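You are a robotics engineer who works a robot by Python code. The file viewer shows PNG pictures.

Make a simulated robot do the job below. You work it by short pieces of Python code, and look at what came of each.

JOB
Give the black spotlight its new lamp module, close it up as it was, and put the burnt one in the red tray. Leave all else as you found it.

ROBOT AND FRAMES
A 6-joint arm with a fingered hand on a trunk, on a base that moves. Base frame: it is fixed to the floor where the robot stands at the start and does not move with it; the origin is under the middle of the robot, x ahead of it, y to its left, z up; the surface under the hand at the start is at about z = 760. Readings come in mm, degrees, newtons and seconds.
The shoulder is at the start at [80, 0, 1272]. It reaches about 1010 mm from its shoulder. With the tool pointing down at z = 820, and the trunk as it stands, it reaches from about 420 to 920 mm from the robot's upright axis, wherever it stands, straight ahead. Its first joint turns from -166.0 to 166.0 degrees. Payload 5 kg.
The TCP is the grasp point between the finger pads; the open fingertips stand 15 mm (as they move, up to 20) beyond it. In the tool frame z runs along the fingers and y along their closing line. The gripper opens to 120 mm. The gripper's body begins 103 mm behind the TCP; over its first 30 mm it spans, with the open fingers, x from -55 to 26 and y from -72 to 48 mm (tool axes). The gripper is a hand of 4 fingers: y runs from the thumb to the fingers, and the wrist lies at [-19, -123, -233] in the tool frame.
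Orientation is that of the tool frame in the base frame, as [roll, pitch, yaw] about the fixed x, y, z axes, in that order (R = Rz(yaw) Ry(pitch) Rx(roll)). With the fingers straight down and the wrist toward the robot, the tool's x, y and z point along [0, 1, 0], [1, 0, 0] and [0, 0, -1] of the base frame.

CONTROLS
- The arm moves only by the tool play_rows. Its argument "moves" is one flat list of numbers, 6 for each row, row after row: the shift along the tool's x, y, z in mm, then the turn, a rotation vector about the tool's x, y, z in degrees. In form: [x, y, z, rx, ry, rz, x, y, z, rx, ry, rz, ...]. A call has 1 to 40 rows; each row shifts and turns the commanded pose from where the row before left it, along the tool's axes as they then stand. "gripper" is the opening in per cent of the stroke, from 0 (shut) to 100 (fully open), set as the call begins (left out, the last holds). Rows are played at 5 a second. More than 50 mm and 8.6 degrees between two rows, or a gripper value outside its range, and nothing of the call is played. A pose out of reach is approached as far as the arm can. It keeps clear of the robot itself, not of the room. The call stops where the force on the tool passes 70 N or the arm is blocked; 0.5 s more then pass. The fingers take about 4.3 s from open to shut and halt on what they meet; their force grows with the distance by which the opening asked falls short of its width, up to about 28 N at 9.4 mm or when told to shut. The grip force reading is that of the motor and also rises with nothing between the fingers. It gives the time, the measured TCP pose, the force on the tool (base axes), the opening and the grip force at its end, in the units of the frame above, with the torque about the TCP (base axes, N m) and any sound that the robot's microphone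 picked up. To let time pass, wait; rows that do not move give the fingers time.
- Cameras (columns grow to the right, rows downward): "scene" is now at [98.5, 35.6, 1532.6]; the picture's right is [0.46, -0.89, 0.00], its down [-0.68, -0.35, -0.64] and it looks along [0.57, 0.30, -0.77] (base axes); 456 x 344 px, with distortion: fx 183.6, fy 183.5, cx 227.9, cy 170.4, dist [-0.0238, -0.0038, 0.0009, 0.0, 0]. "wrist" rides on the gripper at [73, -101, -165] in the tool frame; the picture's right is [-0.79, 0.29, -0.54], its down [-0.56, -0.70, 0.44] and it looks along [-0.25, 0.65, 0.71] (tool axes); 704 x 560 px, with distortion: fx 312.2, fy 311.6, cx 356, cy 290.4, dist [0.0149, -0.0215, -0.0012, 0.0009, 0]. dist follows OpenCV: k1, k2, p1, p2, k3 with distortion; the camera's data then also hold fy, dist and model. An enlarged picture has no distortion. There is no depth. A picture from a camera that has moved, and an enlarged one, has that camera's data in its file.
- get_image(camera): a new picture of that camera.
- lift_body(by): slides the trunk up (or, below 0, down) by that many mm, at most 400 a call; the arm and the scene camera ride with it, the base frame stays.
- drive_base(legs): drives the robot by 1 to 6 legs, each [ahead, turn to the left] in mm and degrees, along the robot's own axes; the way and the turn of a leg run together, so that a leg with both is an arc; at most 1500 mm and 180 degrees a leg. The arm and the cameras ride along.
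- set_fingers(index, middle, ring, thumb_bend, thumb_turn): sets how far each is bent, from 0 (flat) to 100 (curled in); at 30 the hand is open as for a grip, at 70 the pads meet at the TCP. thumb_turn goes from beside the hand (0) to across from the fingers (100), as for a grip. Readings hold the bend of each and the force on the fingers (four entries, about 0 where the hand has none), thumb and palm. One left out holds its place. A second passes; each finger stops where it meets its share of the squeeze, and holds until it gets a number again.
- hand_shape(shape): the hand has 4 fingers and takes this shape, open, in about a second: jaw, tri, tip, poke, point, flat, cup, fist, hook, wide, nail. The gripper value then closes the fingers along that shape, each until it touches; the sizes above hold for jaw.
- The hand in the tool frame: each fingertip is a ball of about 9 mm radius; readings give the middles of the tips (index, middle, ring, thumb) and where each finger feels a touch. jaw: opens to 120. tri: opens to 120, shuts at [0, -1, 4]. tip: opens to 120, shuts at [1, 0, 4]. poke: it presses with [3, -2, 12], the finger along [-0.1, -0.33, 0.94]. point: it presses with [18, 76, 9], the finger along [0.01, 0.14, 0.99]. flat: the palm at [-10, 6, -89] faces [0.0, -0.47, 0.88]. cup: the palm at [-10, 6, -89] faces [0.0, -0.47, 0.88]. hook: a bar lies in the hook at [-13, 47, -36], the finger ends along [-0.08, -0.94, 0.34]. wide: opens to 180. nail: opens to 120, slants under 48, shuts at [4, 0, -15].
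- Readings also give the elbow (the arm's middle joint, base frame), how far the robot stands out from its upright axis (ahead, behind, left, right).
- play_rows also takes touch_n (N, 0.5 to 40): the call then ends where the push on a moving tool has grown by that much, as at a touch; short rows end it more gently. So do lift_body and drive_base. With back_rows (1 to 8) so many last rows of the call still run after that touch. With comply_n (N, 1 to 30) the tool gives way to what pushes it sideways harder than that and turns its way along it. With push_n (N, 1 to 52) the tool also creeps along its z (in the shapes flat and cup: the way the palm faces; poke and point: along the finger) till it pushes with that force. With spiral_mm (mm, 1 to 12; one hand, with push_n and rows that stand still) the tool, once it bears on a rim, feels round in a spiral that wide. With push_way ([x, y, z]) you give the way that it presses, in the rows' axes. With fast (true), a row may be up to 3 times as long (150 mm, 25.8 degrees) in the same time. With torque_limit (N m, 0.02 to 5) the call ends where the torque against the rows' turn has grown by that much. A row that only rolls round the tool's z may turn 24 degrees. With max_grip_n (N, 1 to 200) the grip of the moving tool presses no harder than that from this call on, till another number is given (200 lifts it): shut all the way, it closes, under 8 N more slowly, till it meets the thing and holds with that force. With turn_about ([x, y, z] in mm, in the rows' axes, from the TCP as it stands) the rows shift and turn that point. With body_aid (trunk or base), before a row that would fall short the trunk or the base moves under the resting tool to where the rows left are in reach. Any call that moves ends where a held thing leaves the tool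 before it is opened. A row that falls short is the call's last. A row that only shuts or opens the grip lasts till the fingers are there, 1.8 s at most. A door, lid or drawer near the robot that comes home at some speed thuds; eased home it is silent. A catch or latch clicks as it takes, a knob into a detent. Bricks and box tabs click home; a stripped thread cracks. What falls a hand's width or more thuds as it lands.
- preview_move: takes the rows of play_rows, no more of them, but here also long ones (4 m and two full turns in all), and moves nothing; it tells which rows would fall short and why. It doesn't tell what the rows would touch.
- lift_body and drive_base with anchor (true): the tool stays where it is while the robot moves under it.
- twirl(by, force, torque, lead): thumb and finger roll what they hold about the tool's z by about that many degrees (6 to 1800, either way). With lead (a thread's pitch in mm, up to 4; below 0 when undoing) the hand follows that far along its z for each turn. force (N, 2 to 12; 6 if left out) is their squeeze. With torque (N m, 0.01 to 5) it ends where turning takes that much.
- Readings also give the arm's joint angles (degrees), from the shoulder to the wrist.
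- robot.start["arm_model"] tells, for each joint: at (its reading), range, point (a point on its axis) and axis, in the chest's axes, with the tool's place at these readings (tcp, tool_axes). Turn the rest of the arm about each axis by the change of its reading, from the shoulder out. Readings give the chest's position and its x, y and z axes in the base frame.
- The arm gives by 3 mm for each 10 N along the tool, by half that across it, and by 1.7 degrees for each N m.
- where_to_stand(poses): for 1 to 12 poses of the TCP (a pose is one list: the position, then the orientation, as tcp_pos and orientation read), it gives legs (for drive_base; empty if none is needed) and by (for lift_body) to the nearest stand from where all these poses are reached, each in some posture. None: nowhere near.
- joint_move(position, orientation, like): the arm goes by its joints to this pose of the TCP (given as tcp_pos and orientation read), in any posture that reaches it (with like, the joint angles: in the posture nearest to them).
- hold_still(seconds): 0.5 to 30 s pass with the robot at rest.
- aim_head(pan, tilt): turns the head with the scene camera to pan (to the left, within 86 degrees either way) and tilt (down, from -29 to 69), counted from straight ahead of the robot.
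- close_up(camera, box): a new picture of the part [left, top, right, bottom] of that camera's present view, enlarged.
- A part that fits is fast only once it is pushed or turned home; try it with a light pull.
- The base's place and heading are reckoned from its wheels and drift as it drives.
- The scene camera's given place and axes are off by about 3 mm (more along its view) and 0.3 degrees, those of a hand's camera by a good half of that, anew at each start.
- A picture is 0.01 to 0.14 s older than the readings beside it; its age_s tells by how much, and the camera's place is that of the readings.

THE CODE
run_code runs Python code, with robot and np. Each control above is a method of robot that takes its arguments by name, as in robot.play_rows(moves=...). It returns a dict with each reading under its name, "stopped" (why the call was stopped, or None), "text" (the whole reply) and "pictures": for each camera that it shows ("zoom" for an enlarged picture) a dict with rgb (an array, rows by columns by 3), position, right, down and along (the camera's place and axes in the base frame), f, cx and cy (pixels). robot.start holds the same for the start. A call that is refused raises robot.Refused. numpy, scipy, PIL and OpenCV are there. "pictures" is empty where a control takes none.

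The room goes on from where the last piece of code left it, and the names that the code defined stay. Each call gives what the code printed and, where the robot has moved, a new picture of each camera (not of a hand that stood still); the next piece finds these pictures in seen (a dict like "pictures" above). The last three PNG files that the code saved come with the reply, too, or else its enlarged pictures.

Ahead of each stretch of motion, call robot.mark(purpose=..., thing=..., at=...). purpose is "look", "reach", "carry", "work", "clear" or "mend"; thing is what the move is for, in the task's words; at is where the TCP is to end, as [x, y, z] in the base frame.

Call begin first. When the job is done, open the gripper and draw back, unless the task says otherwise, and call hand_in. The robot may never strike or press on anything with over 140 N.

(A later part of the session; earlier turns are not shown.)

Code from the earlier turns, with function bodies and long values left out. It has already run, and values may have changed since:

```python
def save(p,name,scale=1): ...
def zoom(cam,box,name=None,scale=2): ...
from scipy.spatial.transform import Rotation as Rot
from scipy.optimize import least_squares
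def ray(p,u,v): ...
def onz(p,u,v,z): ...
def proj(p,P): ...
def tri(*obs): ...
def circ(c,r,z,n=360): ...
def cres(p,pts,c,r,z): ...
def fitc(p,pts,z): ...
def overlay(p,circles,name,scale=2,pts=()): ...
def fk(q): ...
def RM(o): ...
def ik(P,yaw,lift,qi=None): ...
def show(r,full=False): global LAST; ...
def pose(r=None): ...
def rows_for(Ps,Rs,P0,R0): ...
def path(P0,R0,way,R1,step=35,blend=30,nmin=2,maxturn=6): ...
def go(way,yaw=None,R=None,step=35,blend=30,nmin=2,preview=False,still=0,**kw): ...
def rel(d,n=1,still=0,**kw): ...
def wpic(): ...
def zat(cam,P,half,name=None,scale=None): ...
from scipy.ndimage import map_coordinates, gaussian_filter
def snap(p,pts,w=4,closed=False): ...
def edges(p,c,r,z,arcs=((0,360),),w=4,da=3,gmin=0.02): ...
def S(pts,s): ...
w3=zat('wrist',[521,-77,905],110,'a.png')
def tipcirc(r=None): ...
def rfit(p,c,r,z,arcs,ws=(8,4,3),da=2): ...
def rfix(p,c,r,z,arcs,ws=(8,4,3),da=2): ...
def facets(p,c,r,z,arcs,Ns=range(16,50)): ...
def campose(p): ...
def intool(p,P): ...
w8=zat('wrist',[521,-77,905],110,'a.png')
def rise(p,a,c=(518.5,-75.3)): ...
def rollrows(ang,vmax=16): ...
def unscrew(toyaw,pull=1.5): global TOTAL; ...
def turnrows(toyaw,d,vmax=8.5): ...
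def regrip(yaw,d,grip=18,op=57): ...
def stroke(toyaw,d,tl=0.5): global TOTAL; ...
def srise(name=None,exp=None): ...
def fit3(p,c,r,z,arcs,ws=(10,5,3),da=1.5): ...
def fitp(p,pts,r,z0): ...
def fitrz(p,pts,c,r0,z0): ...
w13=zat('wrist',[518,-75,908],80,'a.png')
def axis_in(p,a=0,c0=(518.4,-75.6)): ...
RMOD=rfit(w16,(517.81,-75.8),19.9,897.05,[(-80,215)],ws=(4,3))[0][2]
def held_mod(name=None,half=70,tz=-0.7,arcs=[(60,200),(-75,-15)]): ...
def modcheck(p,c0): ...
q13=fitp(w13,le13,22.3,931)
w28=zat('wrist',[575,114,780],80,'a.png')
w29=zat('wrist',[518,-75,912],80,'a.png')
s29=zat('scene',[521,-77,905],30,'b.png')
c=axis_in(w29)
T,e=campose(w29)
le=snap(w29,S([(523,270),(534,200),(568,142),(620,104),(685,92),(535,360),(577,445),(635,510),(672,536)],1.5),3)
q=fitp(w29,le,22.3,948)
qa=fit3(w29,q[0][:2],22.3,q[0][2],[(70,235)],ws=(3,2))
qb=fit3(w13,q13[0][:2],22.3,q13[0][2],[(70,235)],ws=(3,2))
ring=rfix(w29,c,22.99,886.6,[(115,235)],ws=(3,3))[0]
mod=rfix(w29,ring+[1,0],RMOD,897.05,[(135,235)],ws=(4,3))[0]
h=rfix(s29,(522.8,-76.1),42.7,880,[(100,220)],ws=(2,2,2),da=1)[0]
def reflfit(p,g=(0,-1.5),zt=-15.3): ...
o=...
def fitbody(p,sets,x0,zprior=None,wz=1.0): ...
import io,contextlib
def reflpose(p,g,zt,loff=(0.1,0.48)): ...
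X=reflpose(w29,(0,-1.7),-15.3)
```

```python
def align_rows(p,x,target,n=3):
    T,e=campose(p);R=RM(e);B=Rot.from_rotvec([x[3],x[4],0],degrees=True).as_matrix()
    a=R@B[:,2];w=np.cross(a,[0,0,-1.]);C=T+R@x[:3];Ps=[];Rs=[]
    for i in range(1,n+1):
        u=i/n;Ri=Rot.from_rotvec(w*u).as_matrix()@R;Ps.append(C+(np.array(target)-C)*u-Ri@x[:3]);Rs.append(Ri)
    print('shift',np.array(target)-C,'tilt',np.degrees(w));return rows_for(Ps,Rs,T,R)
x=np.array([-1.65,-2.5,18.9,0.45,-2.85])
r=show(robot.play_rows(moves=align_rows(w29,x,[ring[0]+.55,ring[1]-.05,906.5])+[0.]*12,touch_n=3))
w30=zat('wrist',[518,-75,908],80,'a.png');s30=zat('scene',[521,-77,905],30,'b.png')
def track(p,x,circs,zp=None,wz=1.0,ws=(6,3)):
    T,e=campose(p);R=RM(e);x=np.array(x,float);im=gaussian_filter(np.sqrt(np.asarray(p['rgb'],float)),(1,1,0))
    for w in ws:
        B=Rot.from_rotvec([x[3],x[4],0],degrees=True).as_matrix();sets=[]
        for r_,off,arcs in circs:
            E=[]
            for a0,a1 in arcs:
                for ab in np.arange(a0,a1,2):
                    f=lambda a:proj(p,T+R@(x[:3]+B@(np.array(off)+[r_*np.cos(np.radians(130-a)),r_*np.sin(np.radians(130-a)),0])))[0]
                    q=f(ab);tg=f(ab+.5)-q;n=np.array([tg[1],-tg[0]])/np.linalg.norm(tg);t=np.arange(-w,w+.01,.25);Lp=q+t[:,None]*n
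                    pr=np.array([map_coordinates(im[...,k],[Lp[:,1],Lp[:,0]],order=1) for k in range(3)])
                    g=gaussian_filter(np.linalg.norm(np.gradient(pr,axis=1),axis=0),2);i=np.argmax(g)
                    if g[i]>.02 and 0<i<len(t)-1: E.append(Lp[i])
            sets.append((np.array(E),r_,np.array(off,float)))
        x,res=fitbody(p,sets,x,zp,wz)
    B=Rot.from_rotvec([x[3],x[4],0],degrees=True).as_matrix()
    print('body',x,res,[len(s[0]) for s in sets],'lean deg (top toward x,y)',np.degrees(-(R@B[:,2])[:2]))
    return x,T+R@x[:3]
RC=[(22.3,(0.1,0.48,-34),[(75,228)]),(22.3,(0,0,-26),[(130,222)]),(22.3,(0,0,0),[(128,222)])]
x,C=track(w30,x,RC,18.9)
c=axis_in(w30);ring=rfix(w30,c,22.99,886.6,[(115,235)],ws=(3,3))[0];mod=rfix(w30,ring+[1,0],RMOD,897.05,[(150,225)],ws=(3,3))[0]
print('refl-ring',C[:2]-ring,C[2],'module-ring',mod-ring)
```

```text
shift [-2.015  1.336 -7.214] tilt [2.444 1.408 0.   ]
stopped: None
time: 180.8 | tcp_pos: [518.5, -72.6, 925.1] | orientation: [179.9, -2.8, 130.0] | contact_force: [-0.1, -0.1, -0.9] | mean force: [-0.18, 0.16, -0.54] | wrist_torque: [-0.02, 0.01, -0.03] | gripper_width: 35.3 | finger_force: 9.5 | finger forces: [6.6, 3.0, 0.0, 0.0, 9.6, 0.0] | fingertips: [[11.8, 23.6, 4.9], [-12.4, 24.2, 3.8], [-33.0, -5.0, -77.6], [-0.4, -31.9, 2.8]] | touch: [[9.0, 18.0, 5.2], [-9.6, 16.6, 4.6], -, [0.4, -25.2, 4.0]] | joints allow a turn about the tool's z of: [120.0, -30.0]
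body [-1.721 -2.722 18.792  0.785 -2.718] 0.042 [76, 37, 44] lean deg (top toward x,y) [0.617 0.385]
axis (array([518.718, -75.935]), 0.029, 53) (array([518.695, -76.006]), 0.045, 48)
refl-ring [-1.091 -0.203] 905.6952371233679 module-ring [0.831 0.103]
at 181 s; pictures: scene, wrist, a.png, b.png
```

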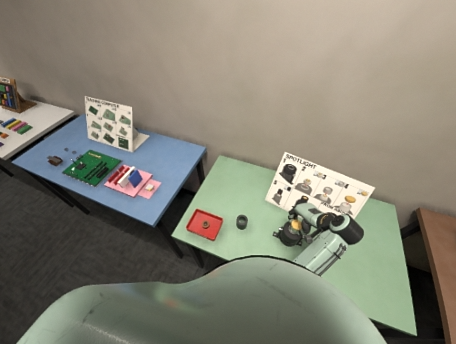

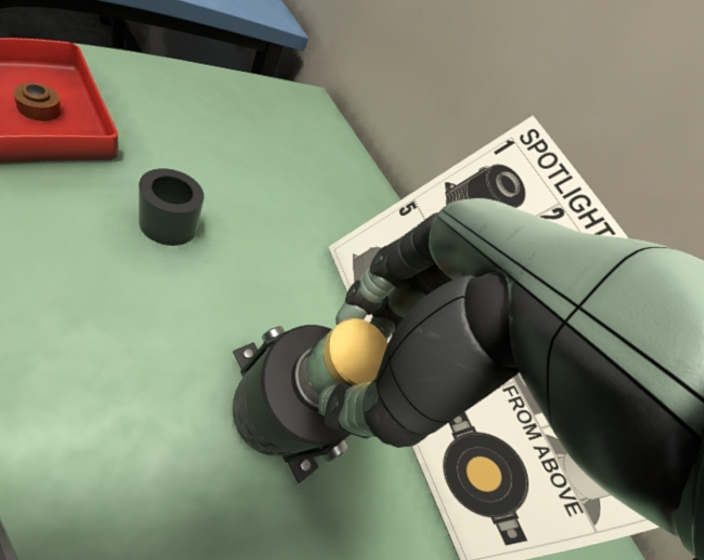

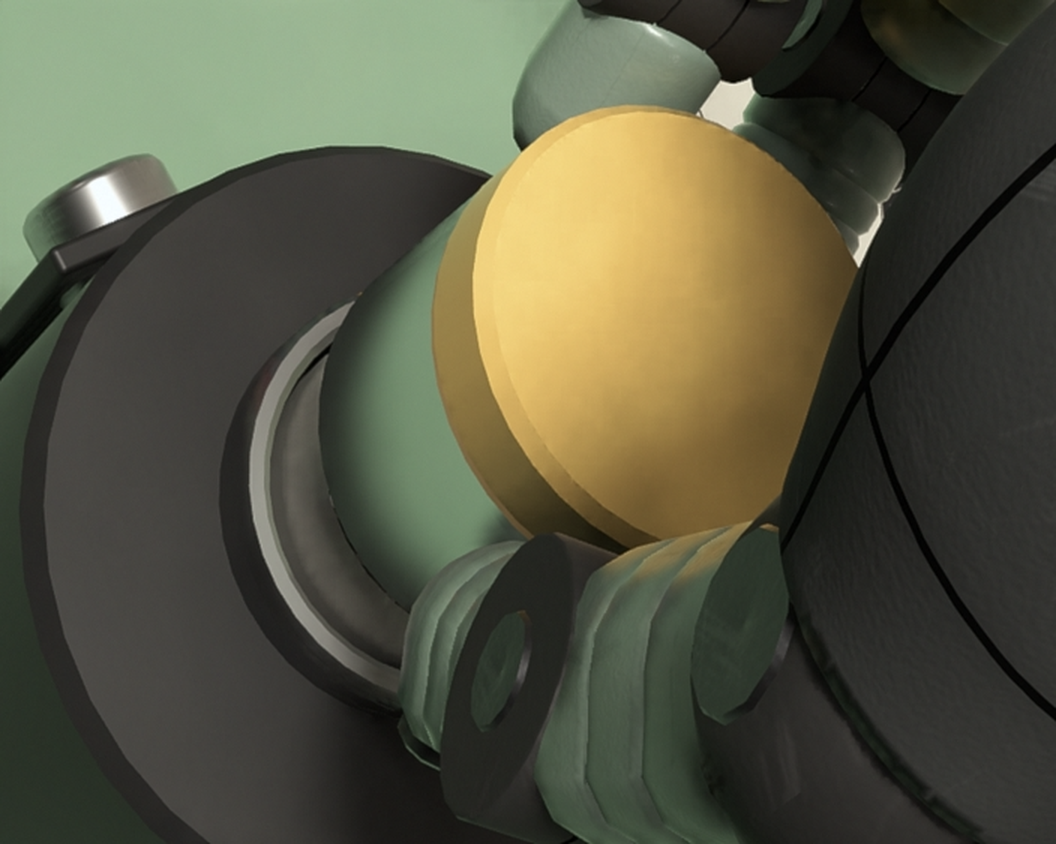

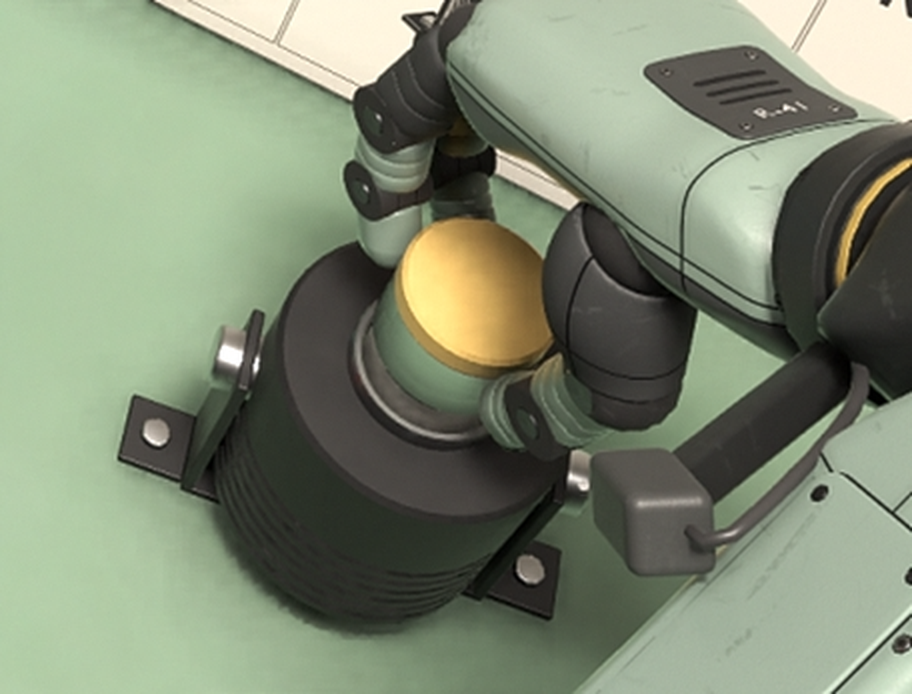

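```python
P,R=pose();d=R.T@[1.3,0.2,0];dn=R.T@[0,0,-1.]
rows=[*map(float,d+1.0*dn),0,0,0]+[*map(float,1.5*dn),0,0,0]*8
r=show(robot.play_rows(moves=rows+[0.]*6,touch_n=3.0))
w31=zat('wrist',[518,-75,908],80,'a.png');s31=zat('scene',[521,-77,905],30,'b.png')
x,C=track(w31,x,RC,18.9)
c=axis_in(w31);ring=rfix(w31,c,22.99,886.6,[(125,235)],ws=(3,3))[0]
print('refl-ring',C[:2]-ring,C[2],campose(w31))
```

```text
stopped: stopped in row 8: the force on the tool changed by as much as was asked; the commanded pose now lies on the row's line, as far along as the tool got
time: 183.0 | tcp_pos: [521.9, -73.3, 918.5] | orientation: [179.9, -2.8, 130.0] | contact_force: [0.1, 0.2, 0.0] | wrist_torque: [-0.02, 0.0, 0.0] | gripper_width: 33.8 | finger_force: 10.6 | finger forces: [6.7, 2.9, 0.0, 0.1, 9.2, 0.0] | fingertips: [[12.2, 23.2, 5.5], [-11.1, 24.1, 4.9], [-33.0, -5.0, -77.6], [-0.3, -32.0, 3.2]] | touch: [[10.6, 17.5, 5.6], [-9.0, 17.3, 5.3], -, [0.3, -24.8, 4.3]] | joints allow a turn about the tool's z of: [120.0, -30.0] | stopped in row 8: the force on the tool changed by as much as was asked; the commanded pose now lies on the row's line, as far along as the tool got
body [-2.002 -2.457 19.012  0.182 -2.787] 0.033 [76, 36, 42] lean deg (top toward x,y) [0.063 0.046]
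axis (array([518.33 , -75.695]), 0.026, 51) (array([518.315, -75.762]), 0.041, 39)
refl-ring [ 0.907 -0.026] 897.5716998425091 (array([520.48 , -73.272, 916.663]), array([179.896,  -2.793, 129.961]))
at 183 s; pictures: scene, wrist, a.png, b.png
```

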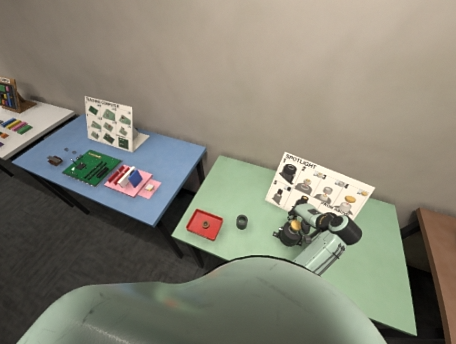

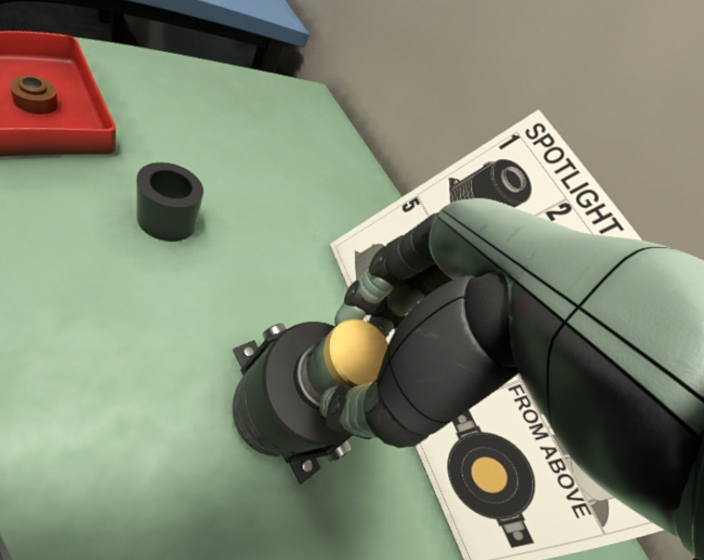

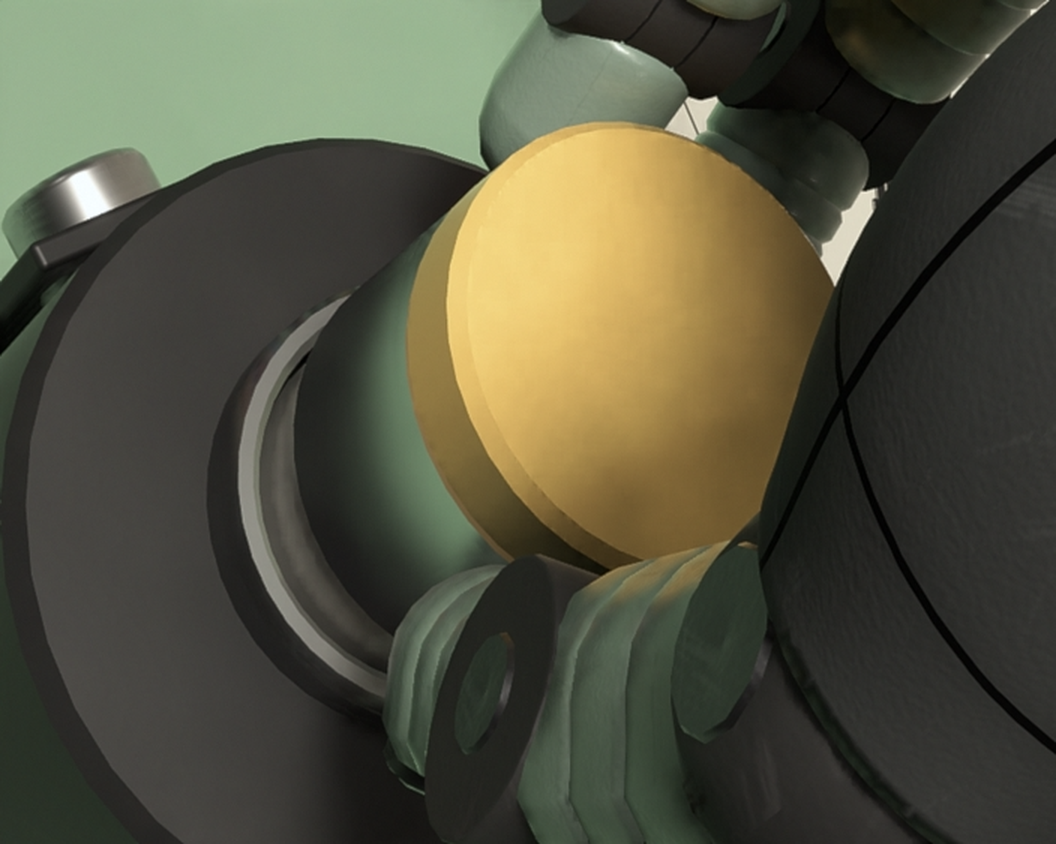

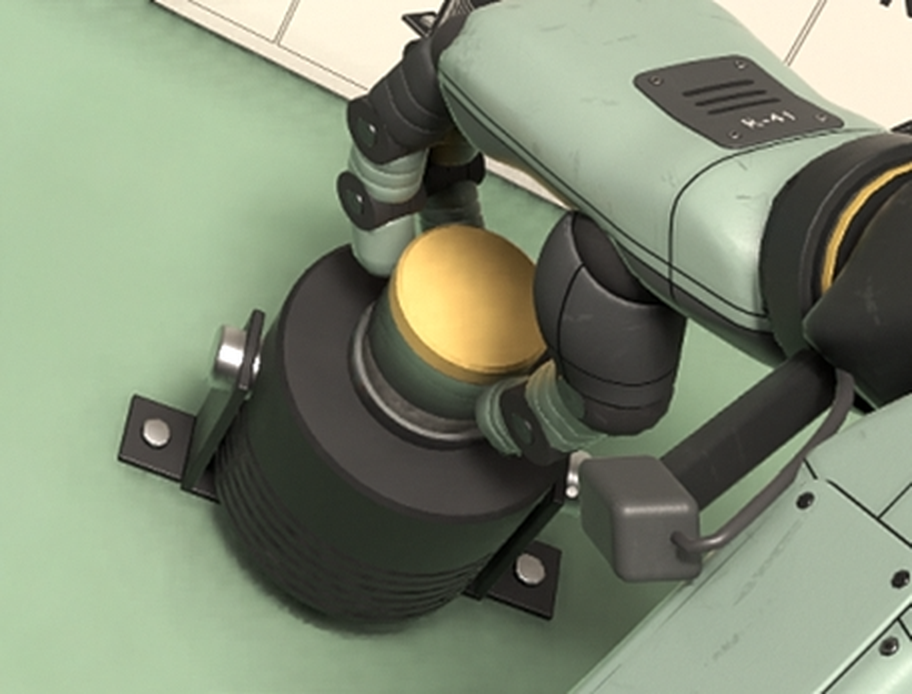

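```python
r=rel([-0.8,-0.2,0],n=1,touch_n=3)
robot.mark(purpose='clear',thing='reflector with the lens on it',at=[520,-74,975])
r=show(robot.play_rows(moves=[0.]*6,gripper=62))
w32=zat('wrist',[518,-75,908],80,'c.png')
x,C=track(w32,x,RC,18.9)
c=axis_in(w32);ring=rfix(w32,c,22.99,886.6,[(125,225)],ws=(3,3))[0];print('refl-ring',C[:2]-ring,C[2])
robot.mark(purpose='reach',thing='black cap of the spotlight',at=[483.3,161,805])
P,_=pose()
r=go([[P[0],P[1],985],[505,30,985],[483.3,161,915],[483.3,161,845]],blend=[28,45,50],step=38,still=2)
w33=zat('wrist',[483,160,800],90,'a.png');s33=zat('scene',[521,-77,905],30,'b.png');print(campose(w33))
```

```text
stopped: None
time: 183.3 | tcp_pos: [522.0, -73.3, 918.5] | orientation: [179.9, -2.8, 130.0] | contact_force: [0.4, -0.2, 1.1] | wrist_torque: [-0.01, 0.0, -0.01] | gripper_width: 33.4 | finger_force: 10.5 | finger forces: [7.3, 2.9, 0.0, 0.0, 9.8, 0.0] | fingertips: [[12.1, 24.6, 5.2], [-11.1, 24.1, 4.9], [-33.0, -5.0, -77.6], [-0.5, -31.7, 3.8]] | touch: [[11.0, 17.4, 4.6], [-9.4, 18.2, 4.8], -, [1.3, -25.2, 3.5]] | joints allow a turn about the tool's z of: [120.0, -30.0]
stopped: None
time: 184.9 | tcp_pos: [520.0, -73.6, 916.6] | orientation: [179.9, -2.8, 130.0] | contact_force: [0.7, -0.3, 0.2] | mean force: [0.0, -0.02, 0.49] | wrist_torque: [-0.01, 0.03, -0.03] | gripper_width: 76.1 | finger_force: 0.1 | finger forces: [0.1, 0.0, 0.0, 0.1, 0.0, 0.0] | fingertips: [[12.1, 45.6, 5.7], [-11.0, 45.8, 4.5], [-33.3, -8.0, -65.7], [-0.4, -48.8, 4.2]] | joints allow a turn about the tool's z of: [120.0, -30.0]
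body [-1.929 -1.731 18.794  0.037 -2.728] 0.028 [75, 46, 47] lean deg (top toward x,y) [ 0.015 -0.111]
axis (array([519.562, -75.436]), 0.023, 52) (array([519.541, -75.485]), 0.046, 49)
refl-ring [0.57  0.061] 896.942086564666
stopped: None
time: 188.0 | tcp_pos: [484.4, 160.4, 845.4] | orientation: [179.8, -0.3, 129.8] | contact_force: [0.3, 0.3, 0.0] | mean force: [-0.15, 0.2, 0.32] | wrist_torque: [0.01, 0.0, 0.0] | gripper_width: 75.9 | finger_force: 0.1 | finger forces: [0.0, 0.0, 0.0, 0.1, 0.0, 0.0] | fingertips: [[12.1, 45.6, 5.7], [-11.0, 45.8, 4.5], [-33.3, -8.0, -65.7], [0.0, -47.5, 3.9]] | joints allow a turn about the tool's z of: [110.0, -80.0]
(array([483.762, 160.386, 844.559]), array([179.841,  -0.259, 129.786]))
at 188 s; pictures: scene, wrist, c.png, a.png, b.png
```

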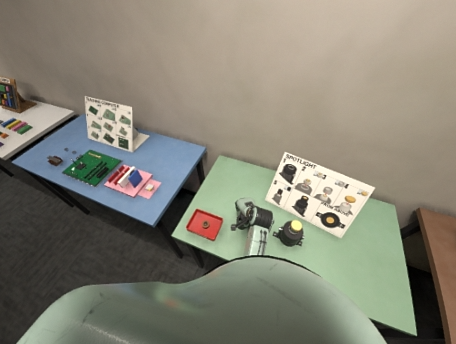

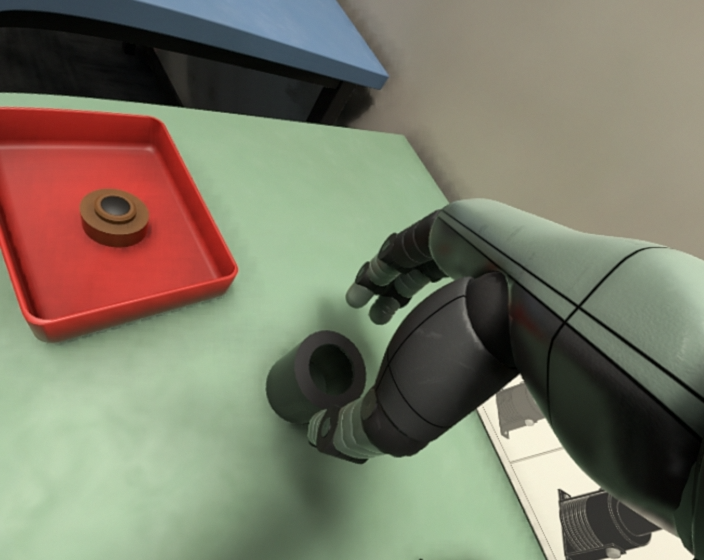

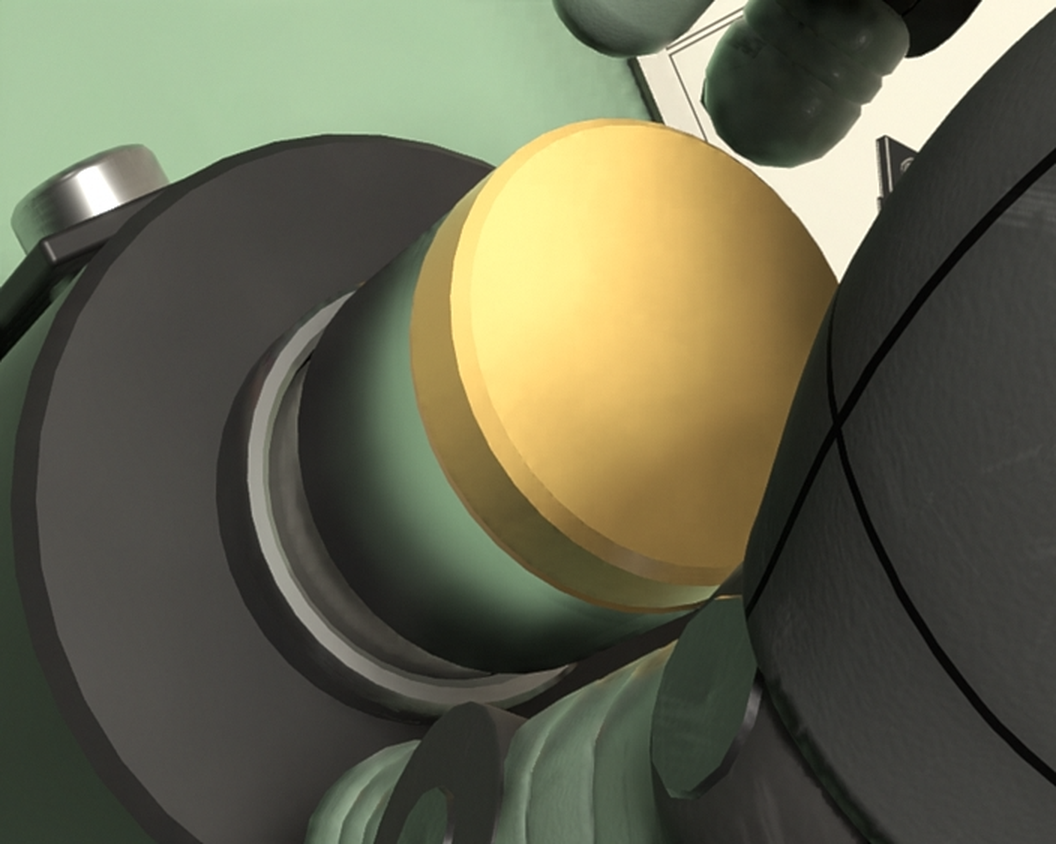

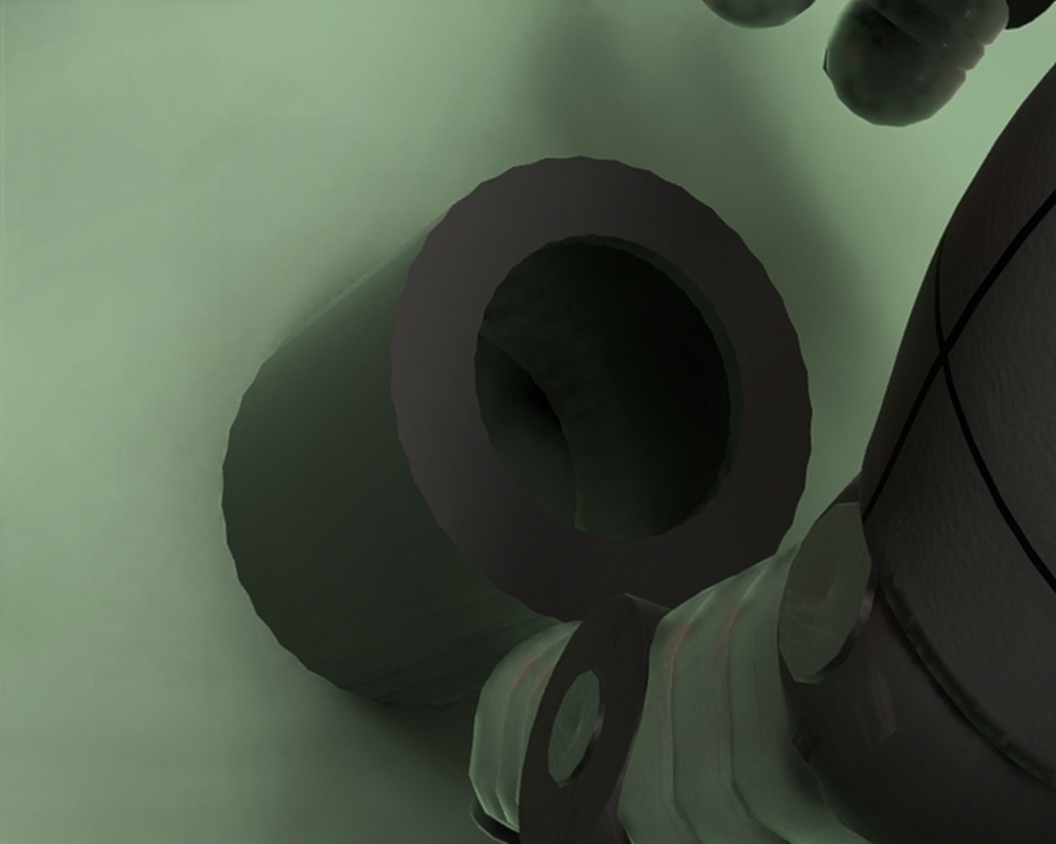

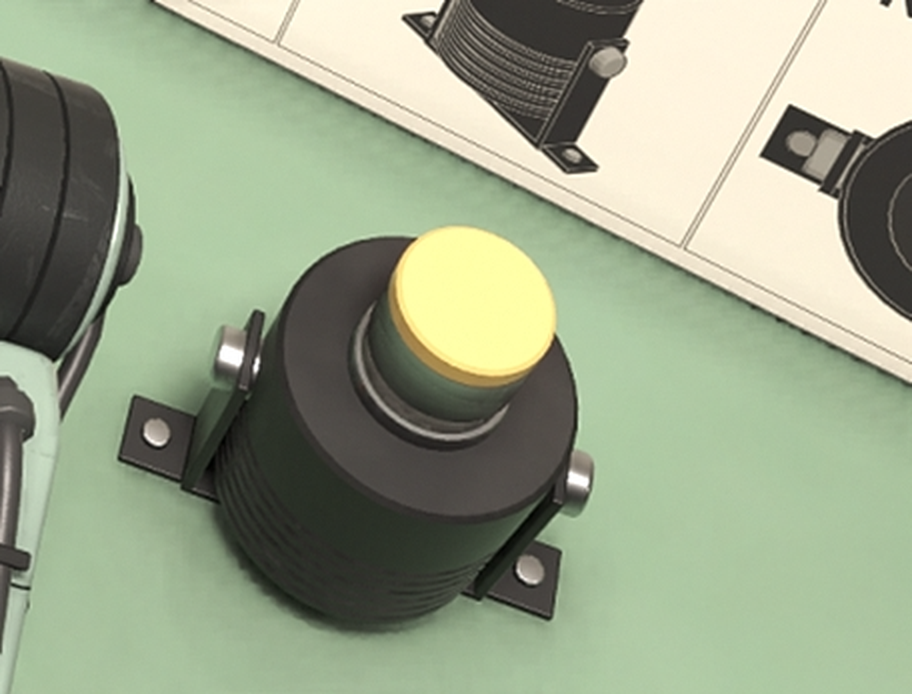

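```python
t33=snap(w33,S([(390,365),(403,280),(445,212),(510,168),(580,156),(660,177),(735,232),(795,330),(812,420),(797,510),(415,480),(465,560),(530,608)],1.5))
q=fitp(w33,t33,28.4,821);q=fit3(w33,q[0][:2],28.4,q[0][2],[(-50,225)],ws=(4,3));print(q);d=intool(w33,q[0]);print(d)
print('bore',[round(float(np.linalg.norm(onz(w33,u,v,q[0][2]-56)[:2]-q[0][:2])),2) for u,v in S([(482,335),(515,357),(545,392),(566,435),(577,480),(577,520)],1.5)])
print('bottom',rfit(w33,q[0][:2],28.4,q[0][2]-56,[(120,240)]))
mv=d-np.array([-0.5,0,-17.0]);print(mv)
r=show(robot.play_rows(moves=[float(mv[0]/2),float(mv[1]/2),float(mv[2]/4),0,0,0]*2+[0,0,float(mv[2]/4),0,0,0]*2,touch_n=3))
r=show(robot.play_rows(moves=[0.]*6*4,gripper=0,max_grip_n=18));print(tipcirc())
w34=zat('wrist',[483,160,795],100,'a.png')
CC=[(28.4,(0,0,-56),[(5,228)]),(18.28,(0,0,-56),[(70,260)]),(28.4,(0,0,0),[(120,238)])]
xc,C=track(w34,[-0.5,0,39,0,0],CC,ws=(14,8,4,3))
```

```text
(array([483.362, 159.215, 820.744]), 0.082, 184)
[-0.752 -1.123 23.808]
bore [24.88, 25.08, 25.05, 24.95, 25.03, 24.93]
bottom (array([483.386, 159.194,  28.471]), 0.1, 58)
[-0.252 -1.123 40.808]
stopped: None
time: 190.1 | tcp_pos: [483.9, 161.1, 803.8] | orientation: [179.8, -0.3, 129.7] | contact_force: [-0.4, -0.1, -0.7] | wrist_torque: [0.04, 0.0, 0.0] | gripper_width: 75.9 | finger_force: 0.0 | finger forces: [0.0, 0.0, 0.0, 0.0, 0.0, 0.0] | fingertips: [[12.1, 45.6, 5.7], [-11.0, 45.8, 4.5], [-33.3, -8.0, -65.7], [0.0, -47.5, 3.9]] | joints allow a turn about the tool's z of: [120.0, -100.0]
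stopped: None
time: 192.4 | tcp_pos: [483.9, 161.2, 803.7] | orientation: [179.7, -0.2, 129.8] | contact_force: [0.0, 0.6, 0.4] | mean force: [0.17, 0.14, 0.07] | wrist_torque: [-0.03, -0.02, 0.0] | gripper_width: 46.7 | finger_force: 17.5 | finger forces: [8.1, 10.8, 0.0, 0.1, 18.0, 0.0] | fingertips: [[11.0, 29.8, 5.3], [-10.4, 29.6, 5.1], [-32.9, -6.7, -75.6], [0.8, -38.0, 4.3]] | touch: [[8.6, 24.0, 6.2], [-10.2, 23.1, 5.7], -, [-1.7, -30.8, 4.2]] | joints allow a turn about the tool's z of: [120.0, -100.0]
(array([ 0.608, -3.304, 34.697]), array([480.981, 159.582, 798.785]))
body [-1.046 -2.373 38.454  0.609  0.25 ] 0.089 [106, 93, 55] lean deg (top toward x,y) [ 0.561 -0.14 ]
at 192 s; pictures: scene, wrist, a.png
```

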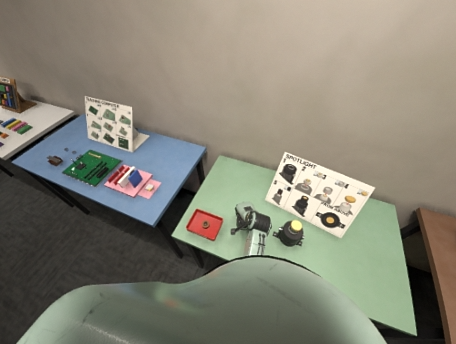

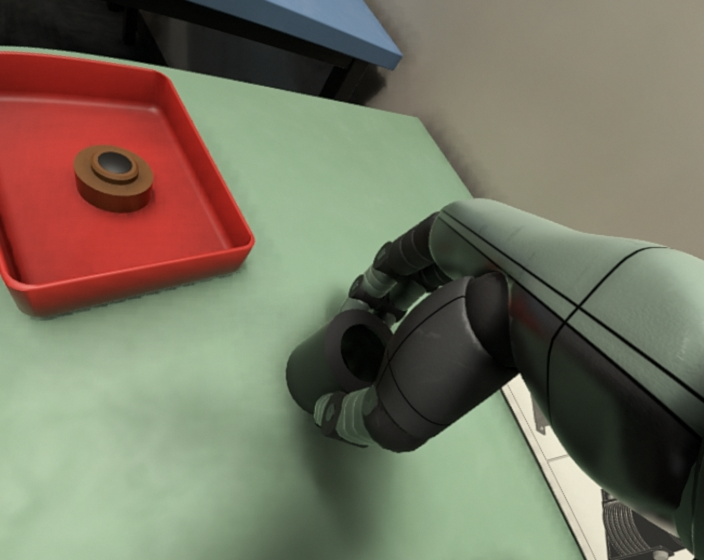

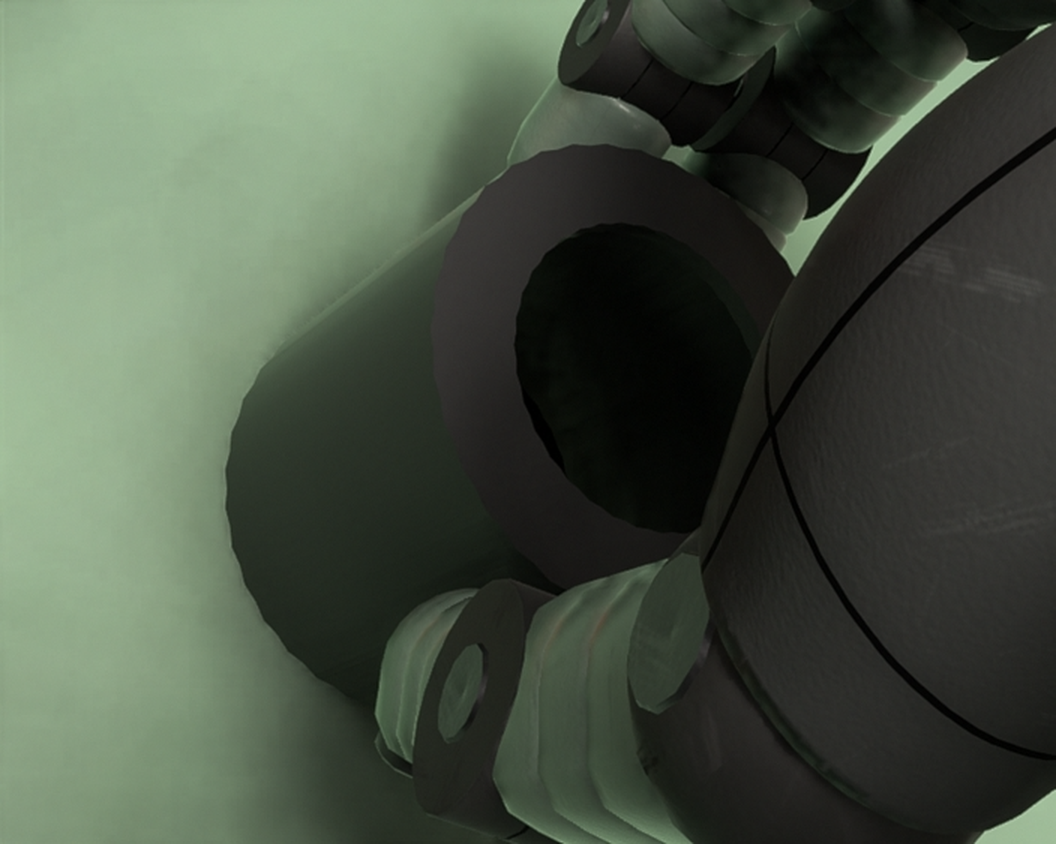

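```python
robot.mark(purpose='carry',thing='black cap of the spotlight',at=[520,-73.3,923])
P,_=pose()
way=[[P[0],P[1],935],[508,15,998],[520,-73.3,998],[520,-73.3,982]]
go(way,blend=[70,40,15],step=36,preview=True)
r=go(way,blend=[70,40,15],step=36,still=2)
def capcheck(xc,zc=None):
    P,_=pose();p=zat('wrist',[518,-75,zc or P[2]-35],115,'a.png')
    xc,C=track(p,xc,CC,ws=(10,6,4,3));c=axis_in(p);print('cap bottom - axis',C[:2]-c,'z',C[2],campose(p))
    return p,xc,C,c
w35,xc,C,c=capcheck(xc);s35=zat('scene',[521,-77,930],36,'b.png')
```

```text
14 every row is in reach
fingertips at the last pose, as now bent (base frame): [[536.0, -45.0, 979.0], [550.0, -62.0, 979.0], [536.0, -102.0, 1060.0], [491.0, -97.0, 980.0]]
stopped: None
time: 195.7 | tcp_pos: [517.5, -74.8, 983.5] | orientation: [-179.9, 0.2, 129.7] | contact_force: [0.0, -0.4, -0.4] | mean force: [0.44, -0.16, -0.83] | wrist_torque: [0.0, -0.01, 0.02] | gripper_width: 45.2 | finger_force: 18.0 | finger forces: [7.6, 10.9, 0.0, 0.0, 18.1, 0.0] | fingertips: [[11.1, 29.0, 4.6], [-10.0, 30.5, 5.9], [-32.7, -5.2, -78.2], [-1.1, -37.9, 4.1]] | touch: [[9.4, 23.2, 4.5], [-9.8, 24.4, 4.3], -, [-3.0, -31.0, 3.8]] | joints allow a turn about the tool's z of: [110.0, -10.0]
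body [-1.578 -2.358 38.669  0.482  0.381] 0.095 [101, 90, 52] lean deg (top toward x,y) [0.55  0.286]
axis (array([518.841, -75.993]), 0.035, 65) (array([518.857, -75.993]), 0.04, 64)
cap bottom - axis [-2.023 -1.822] z 944.8198675332645 (array([517.586, -74.912, 983.477]), array([-179.876,    0.249,  129.76 ]))
at 196 s; pictures: scene, wrist, a.png, b.png
```

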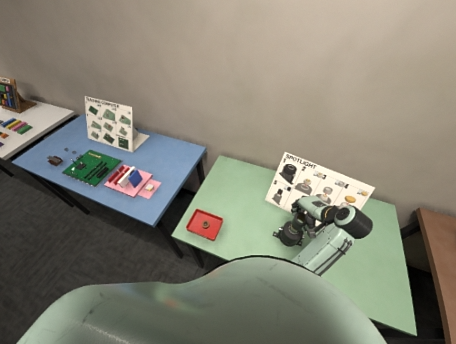

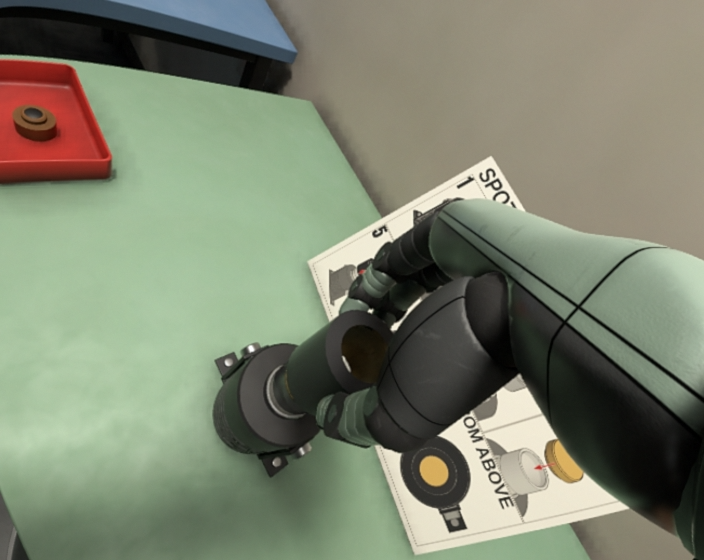

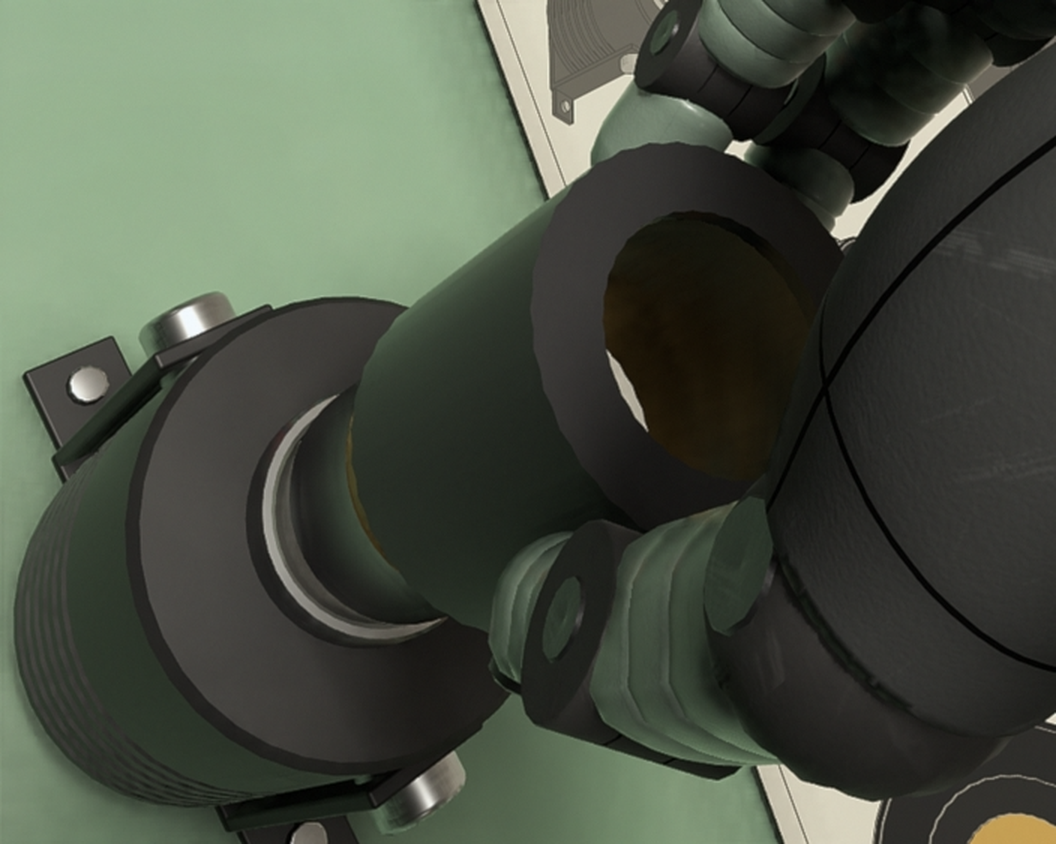

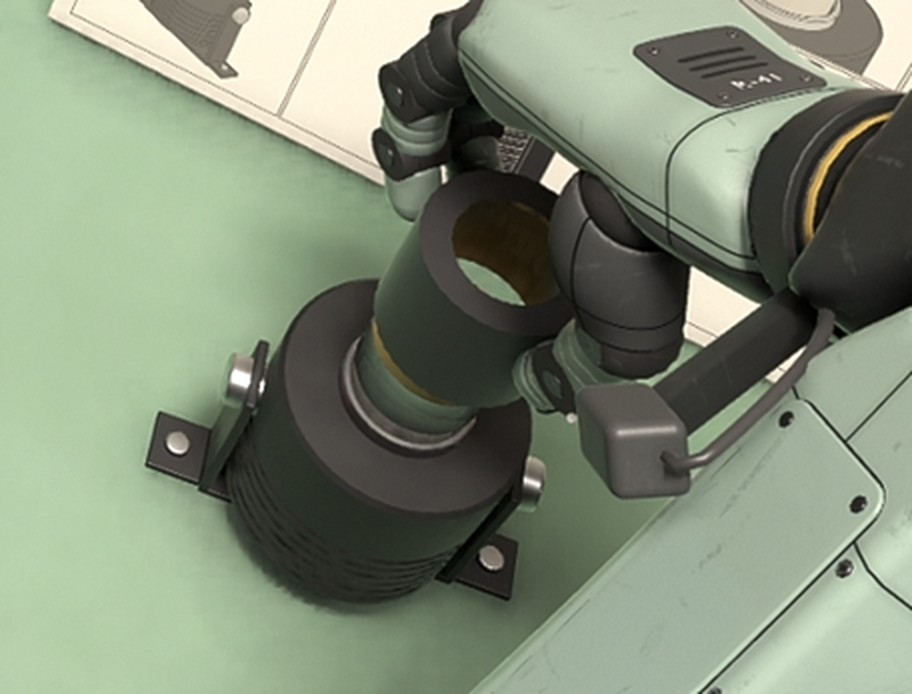

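```python
x3,C3=track(w3,[1.3,0,41,0,0],CC,ws=(10,6,4,3));print(C3-[518.55,-75.39,880])
x8,C8=track(w8,[-0.5,-1.5,41,0,0],CC,ws=(10,6,4,3));print(C8-[518.0,-75.08,880.4])
rows=align_rows(w35,xc,[c[0]+.4,c[1]+.2,939],n=2)
T,e=campose(w35);Rn=RM(e)
for i in range(2): Rn=Rn@Rot.from_rotvec(rows[6*i+3:6*i+6],degrees=True).as_matrix()
dn=Rn.T@[0,0,-1.]
rows+=[*map(float,3*dn),0,0,0]*4+[*map(float,4.8*dn),0,0,0]*7+[0.]*12
r=show(robot.play_rows(moves=rows,touch_n=2.5))
w36,xc,C,c=capcheck(xc);s36=zat('scene',[521,-77,915],36,'b.png')
```

```text
body [ 1.935 -0.262 40.773  0.065  0.282] 0.057 [107, 95, 59] lean deg (top toward x,y) [0.005 0.071]
[-0.178 -0.066  0.351]
body [-0.149 -1.53  41.178 -0.257  0.364] 0.07 [106, 95, 59] lean deg (top toward x,y) [0.085 0.014]
[ 0.011 -0.001 -0.26 ]
shift [ 2.423  2.022 -5.82 ] tilt [ 0.286 -0.55   0.   ]
stopped: None
time: 198.9 | tcp_pos: [521.4, -70.8, 932.4] | orientation: [179.5, 0.4, 130.3] | contact_force: [-0.9, 0.0, -1.1] | mean force: [0.25, 0.02, -0.86] | wrist_torque: [0.03, 0.0, 0.02] | gripper_width: 45.3 | finger_force: 17.7 | finger forces: [8.0, 10.4, 0.0, 0.0, 18.0, 0.0] | fingertips: [[11.9, 30.5, 5.4], [-11.0, 30.0, 5.5], [-32.7, -5.2, -78.2], [0.4, -37.8, 3.7]] | touch: [[9.9, 23.9, 5.3], [-10.8, 24.4, 4.8], -, [-1.4, -30.0, 3.4]] | joints allow a turn about the tool's z of: [120.0, -30.0]
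body [-0.998 -2.291 38.743  0.485  0.464] 0.082 [105, 89, 44] lean deg (top toward x,y) [0.128 0.017]
axis (array([517.809, -75.829]), 0.014, 65) (array([517.81 , -75.852]), 0.038, 60)
cap bottom - axis [2.438 1.498] z 893.999742895127 (array([520.986, -72.062, 932.749]), array([179.623,   0.395, 130.194]))
at 199 s; pictures: scene, wrist, a.png, b.png
```

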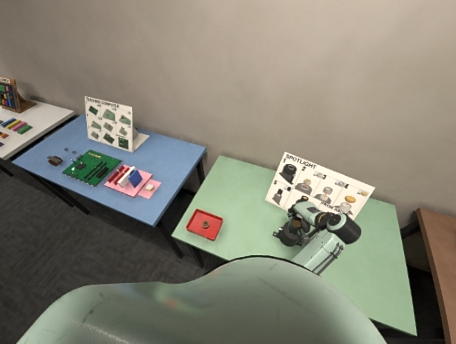

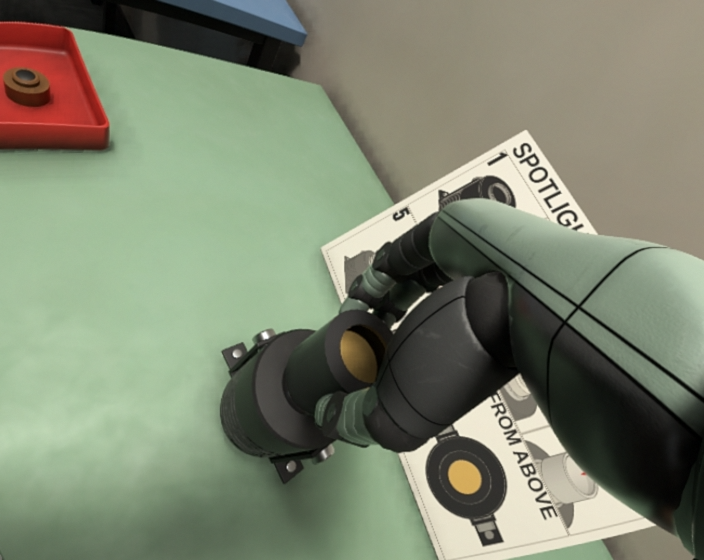

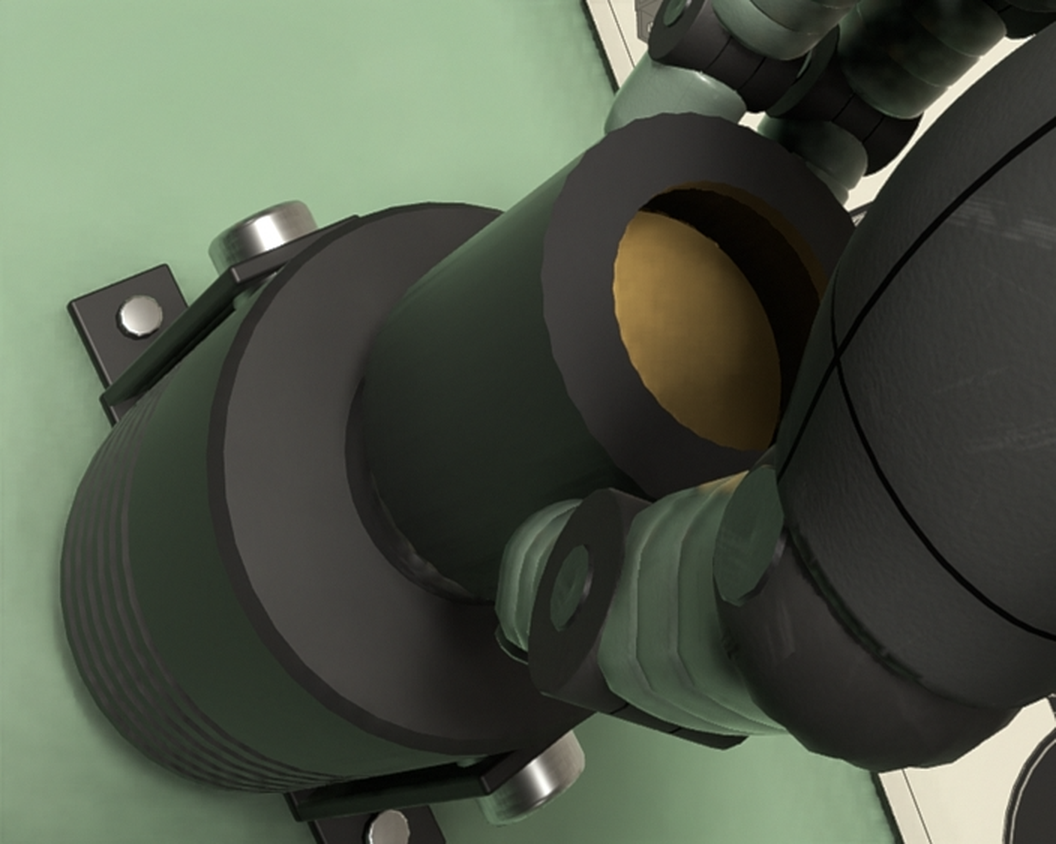

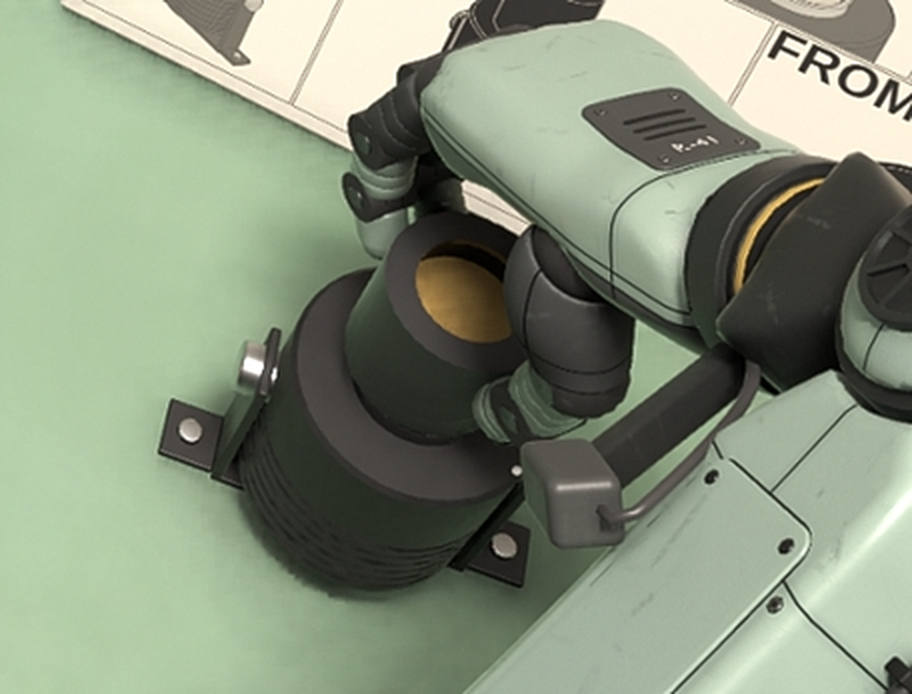

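```python
r=rel([-2.1,-1.4,-4.5],n=2,still=3,touch_n=2.5)
w37,xc,C,c=capcheck(xc)
```

```text
stopped: None
time: 200.1 | tcp_pos: [520.2, -74.0, 928.9] | orientation: [179.5, 0.4, 130.3] | contact_force: [0.4, -0.1, 0.1] | mean force: [-0.02, -0.05, -0.81] | wrist_torque: [0.0, 0.02, 0.0] | gripper_width: 45.3 | finger_force: 17.8 | finger forces: [8.1, 10.5, 0.1, 0.0, 17.9, 0.0] | fingertips: [[11.9, 30.5, 5.4], [-11.0, 30.0, 5.5], [-32.7, -5.2, -78.2], [0.4, -37.8, 3.7]] | touch: [[9.7, 23.8, 4.9], [-9.5, 24.0, 4.6], -, [-1.6, -31.3, 3.7]] | joints allow a turn about the tool's z of: [120.0, -30.0]
body [-1.035 -2.281 38.717  0.474  0.414] 0.07 [104, 86, 44] lean deg (top toward x,y) [0.118 0.077]
axis (array([518.936, -75.041]), 0.03, 65) (array([518.927, -75.074]), 0.036, 60)
cap bottom - axis [ 0.425 -0.094] z 889.2494029169001 (array([520.081, -72.828, 927.971]), array([179.666,   0.396, 130.299]))
at 200 s; pictures: scene, wrist, a.png
```

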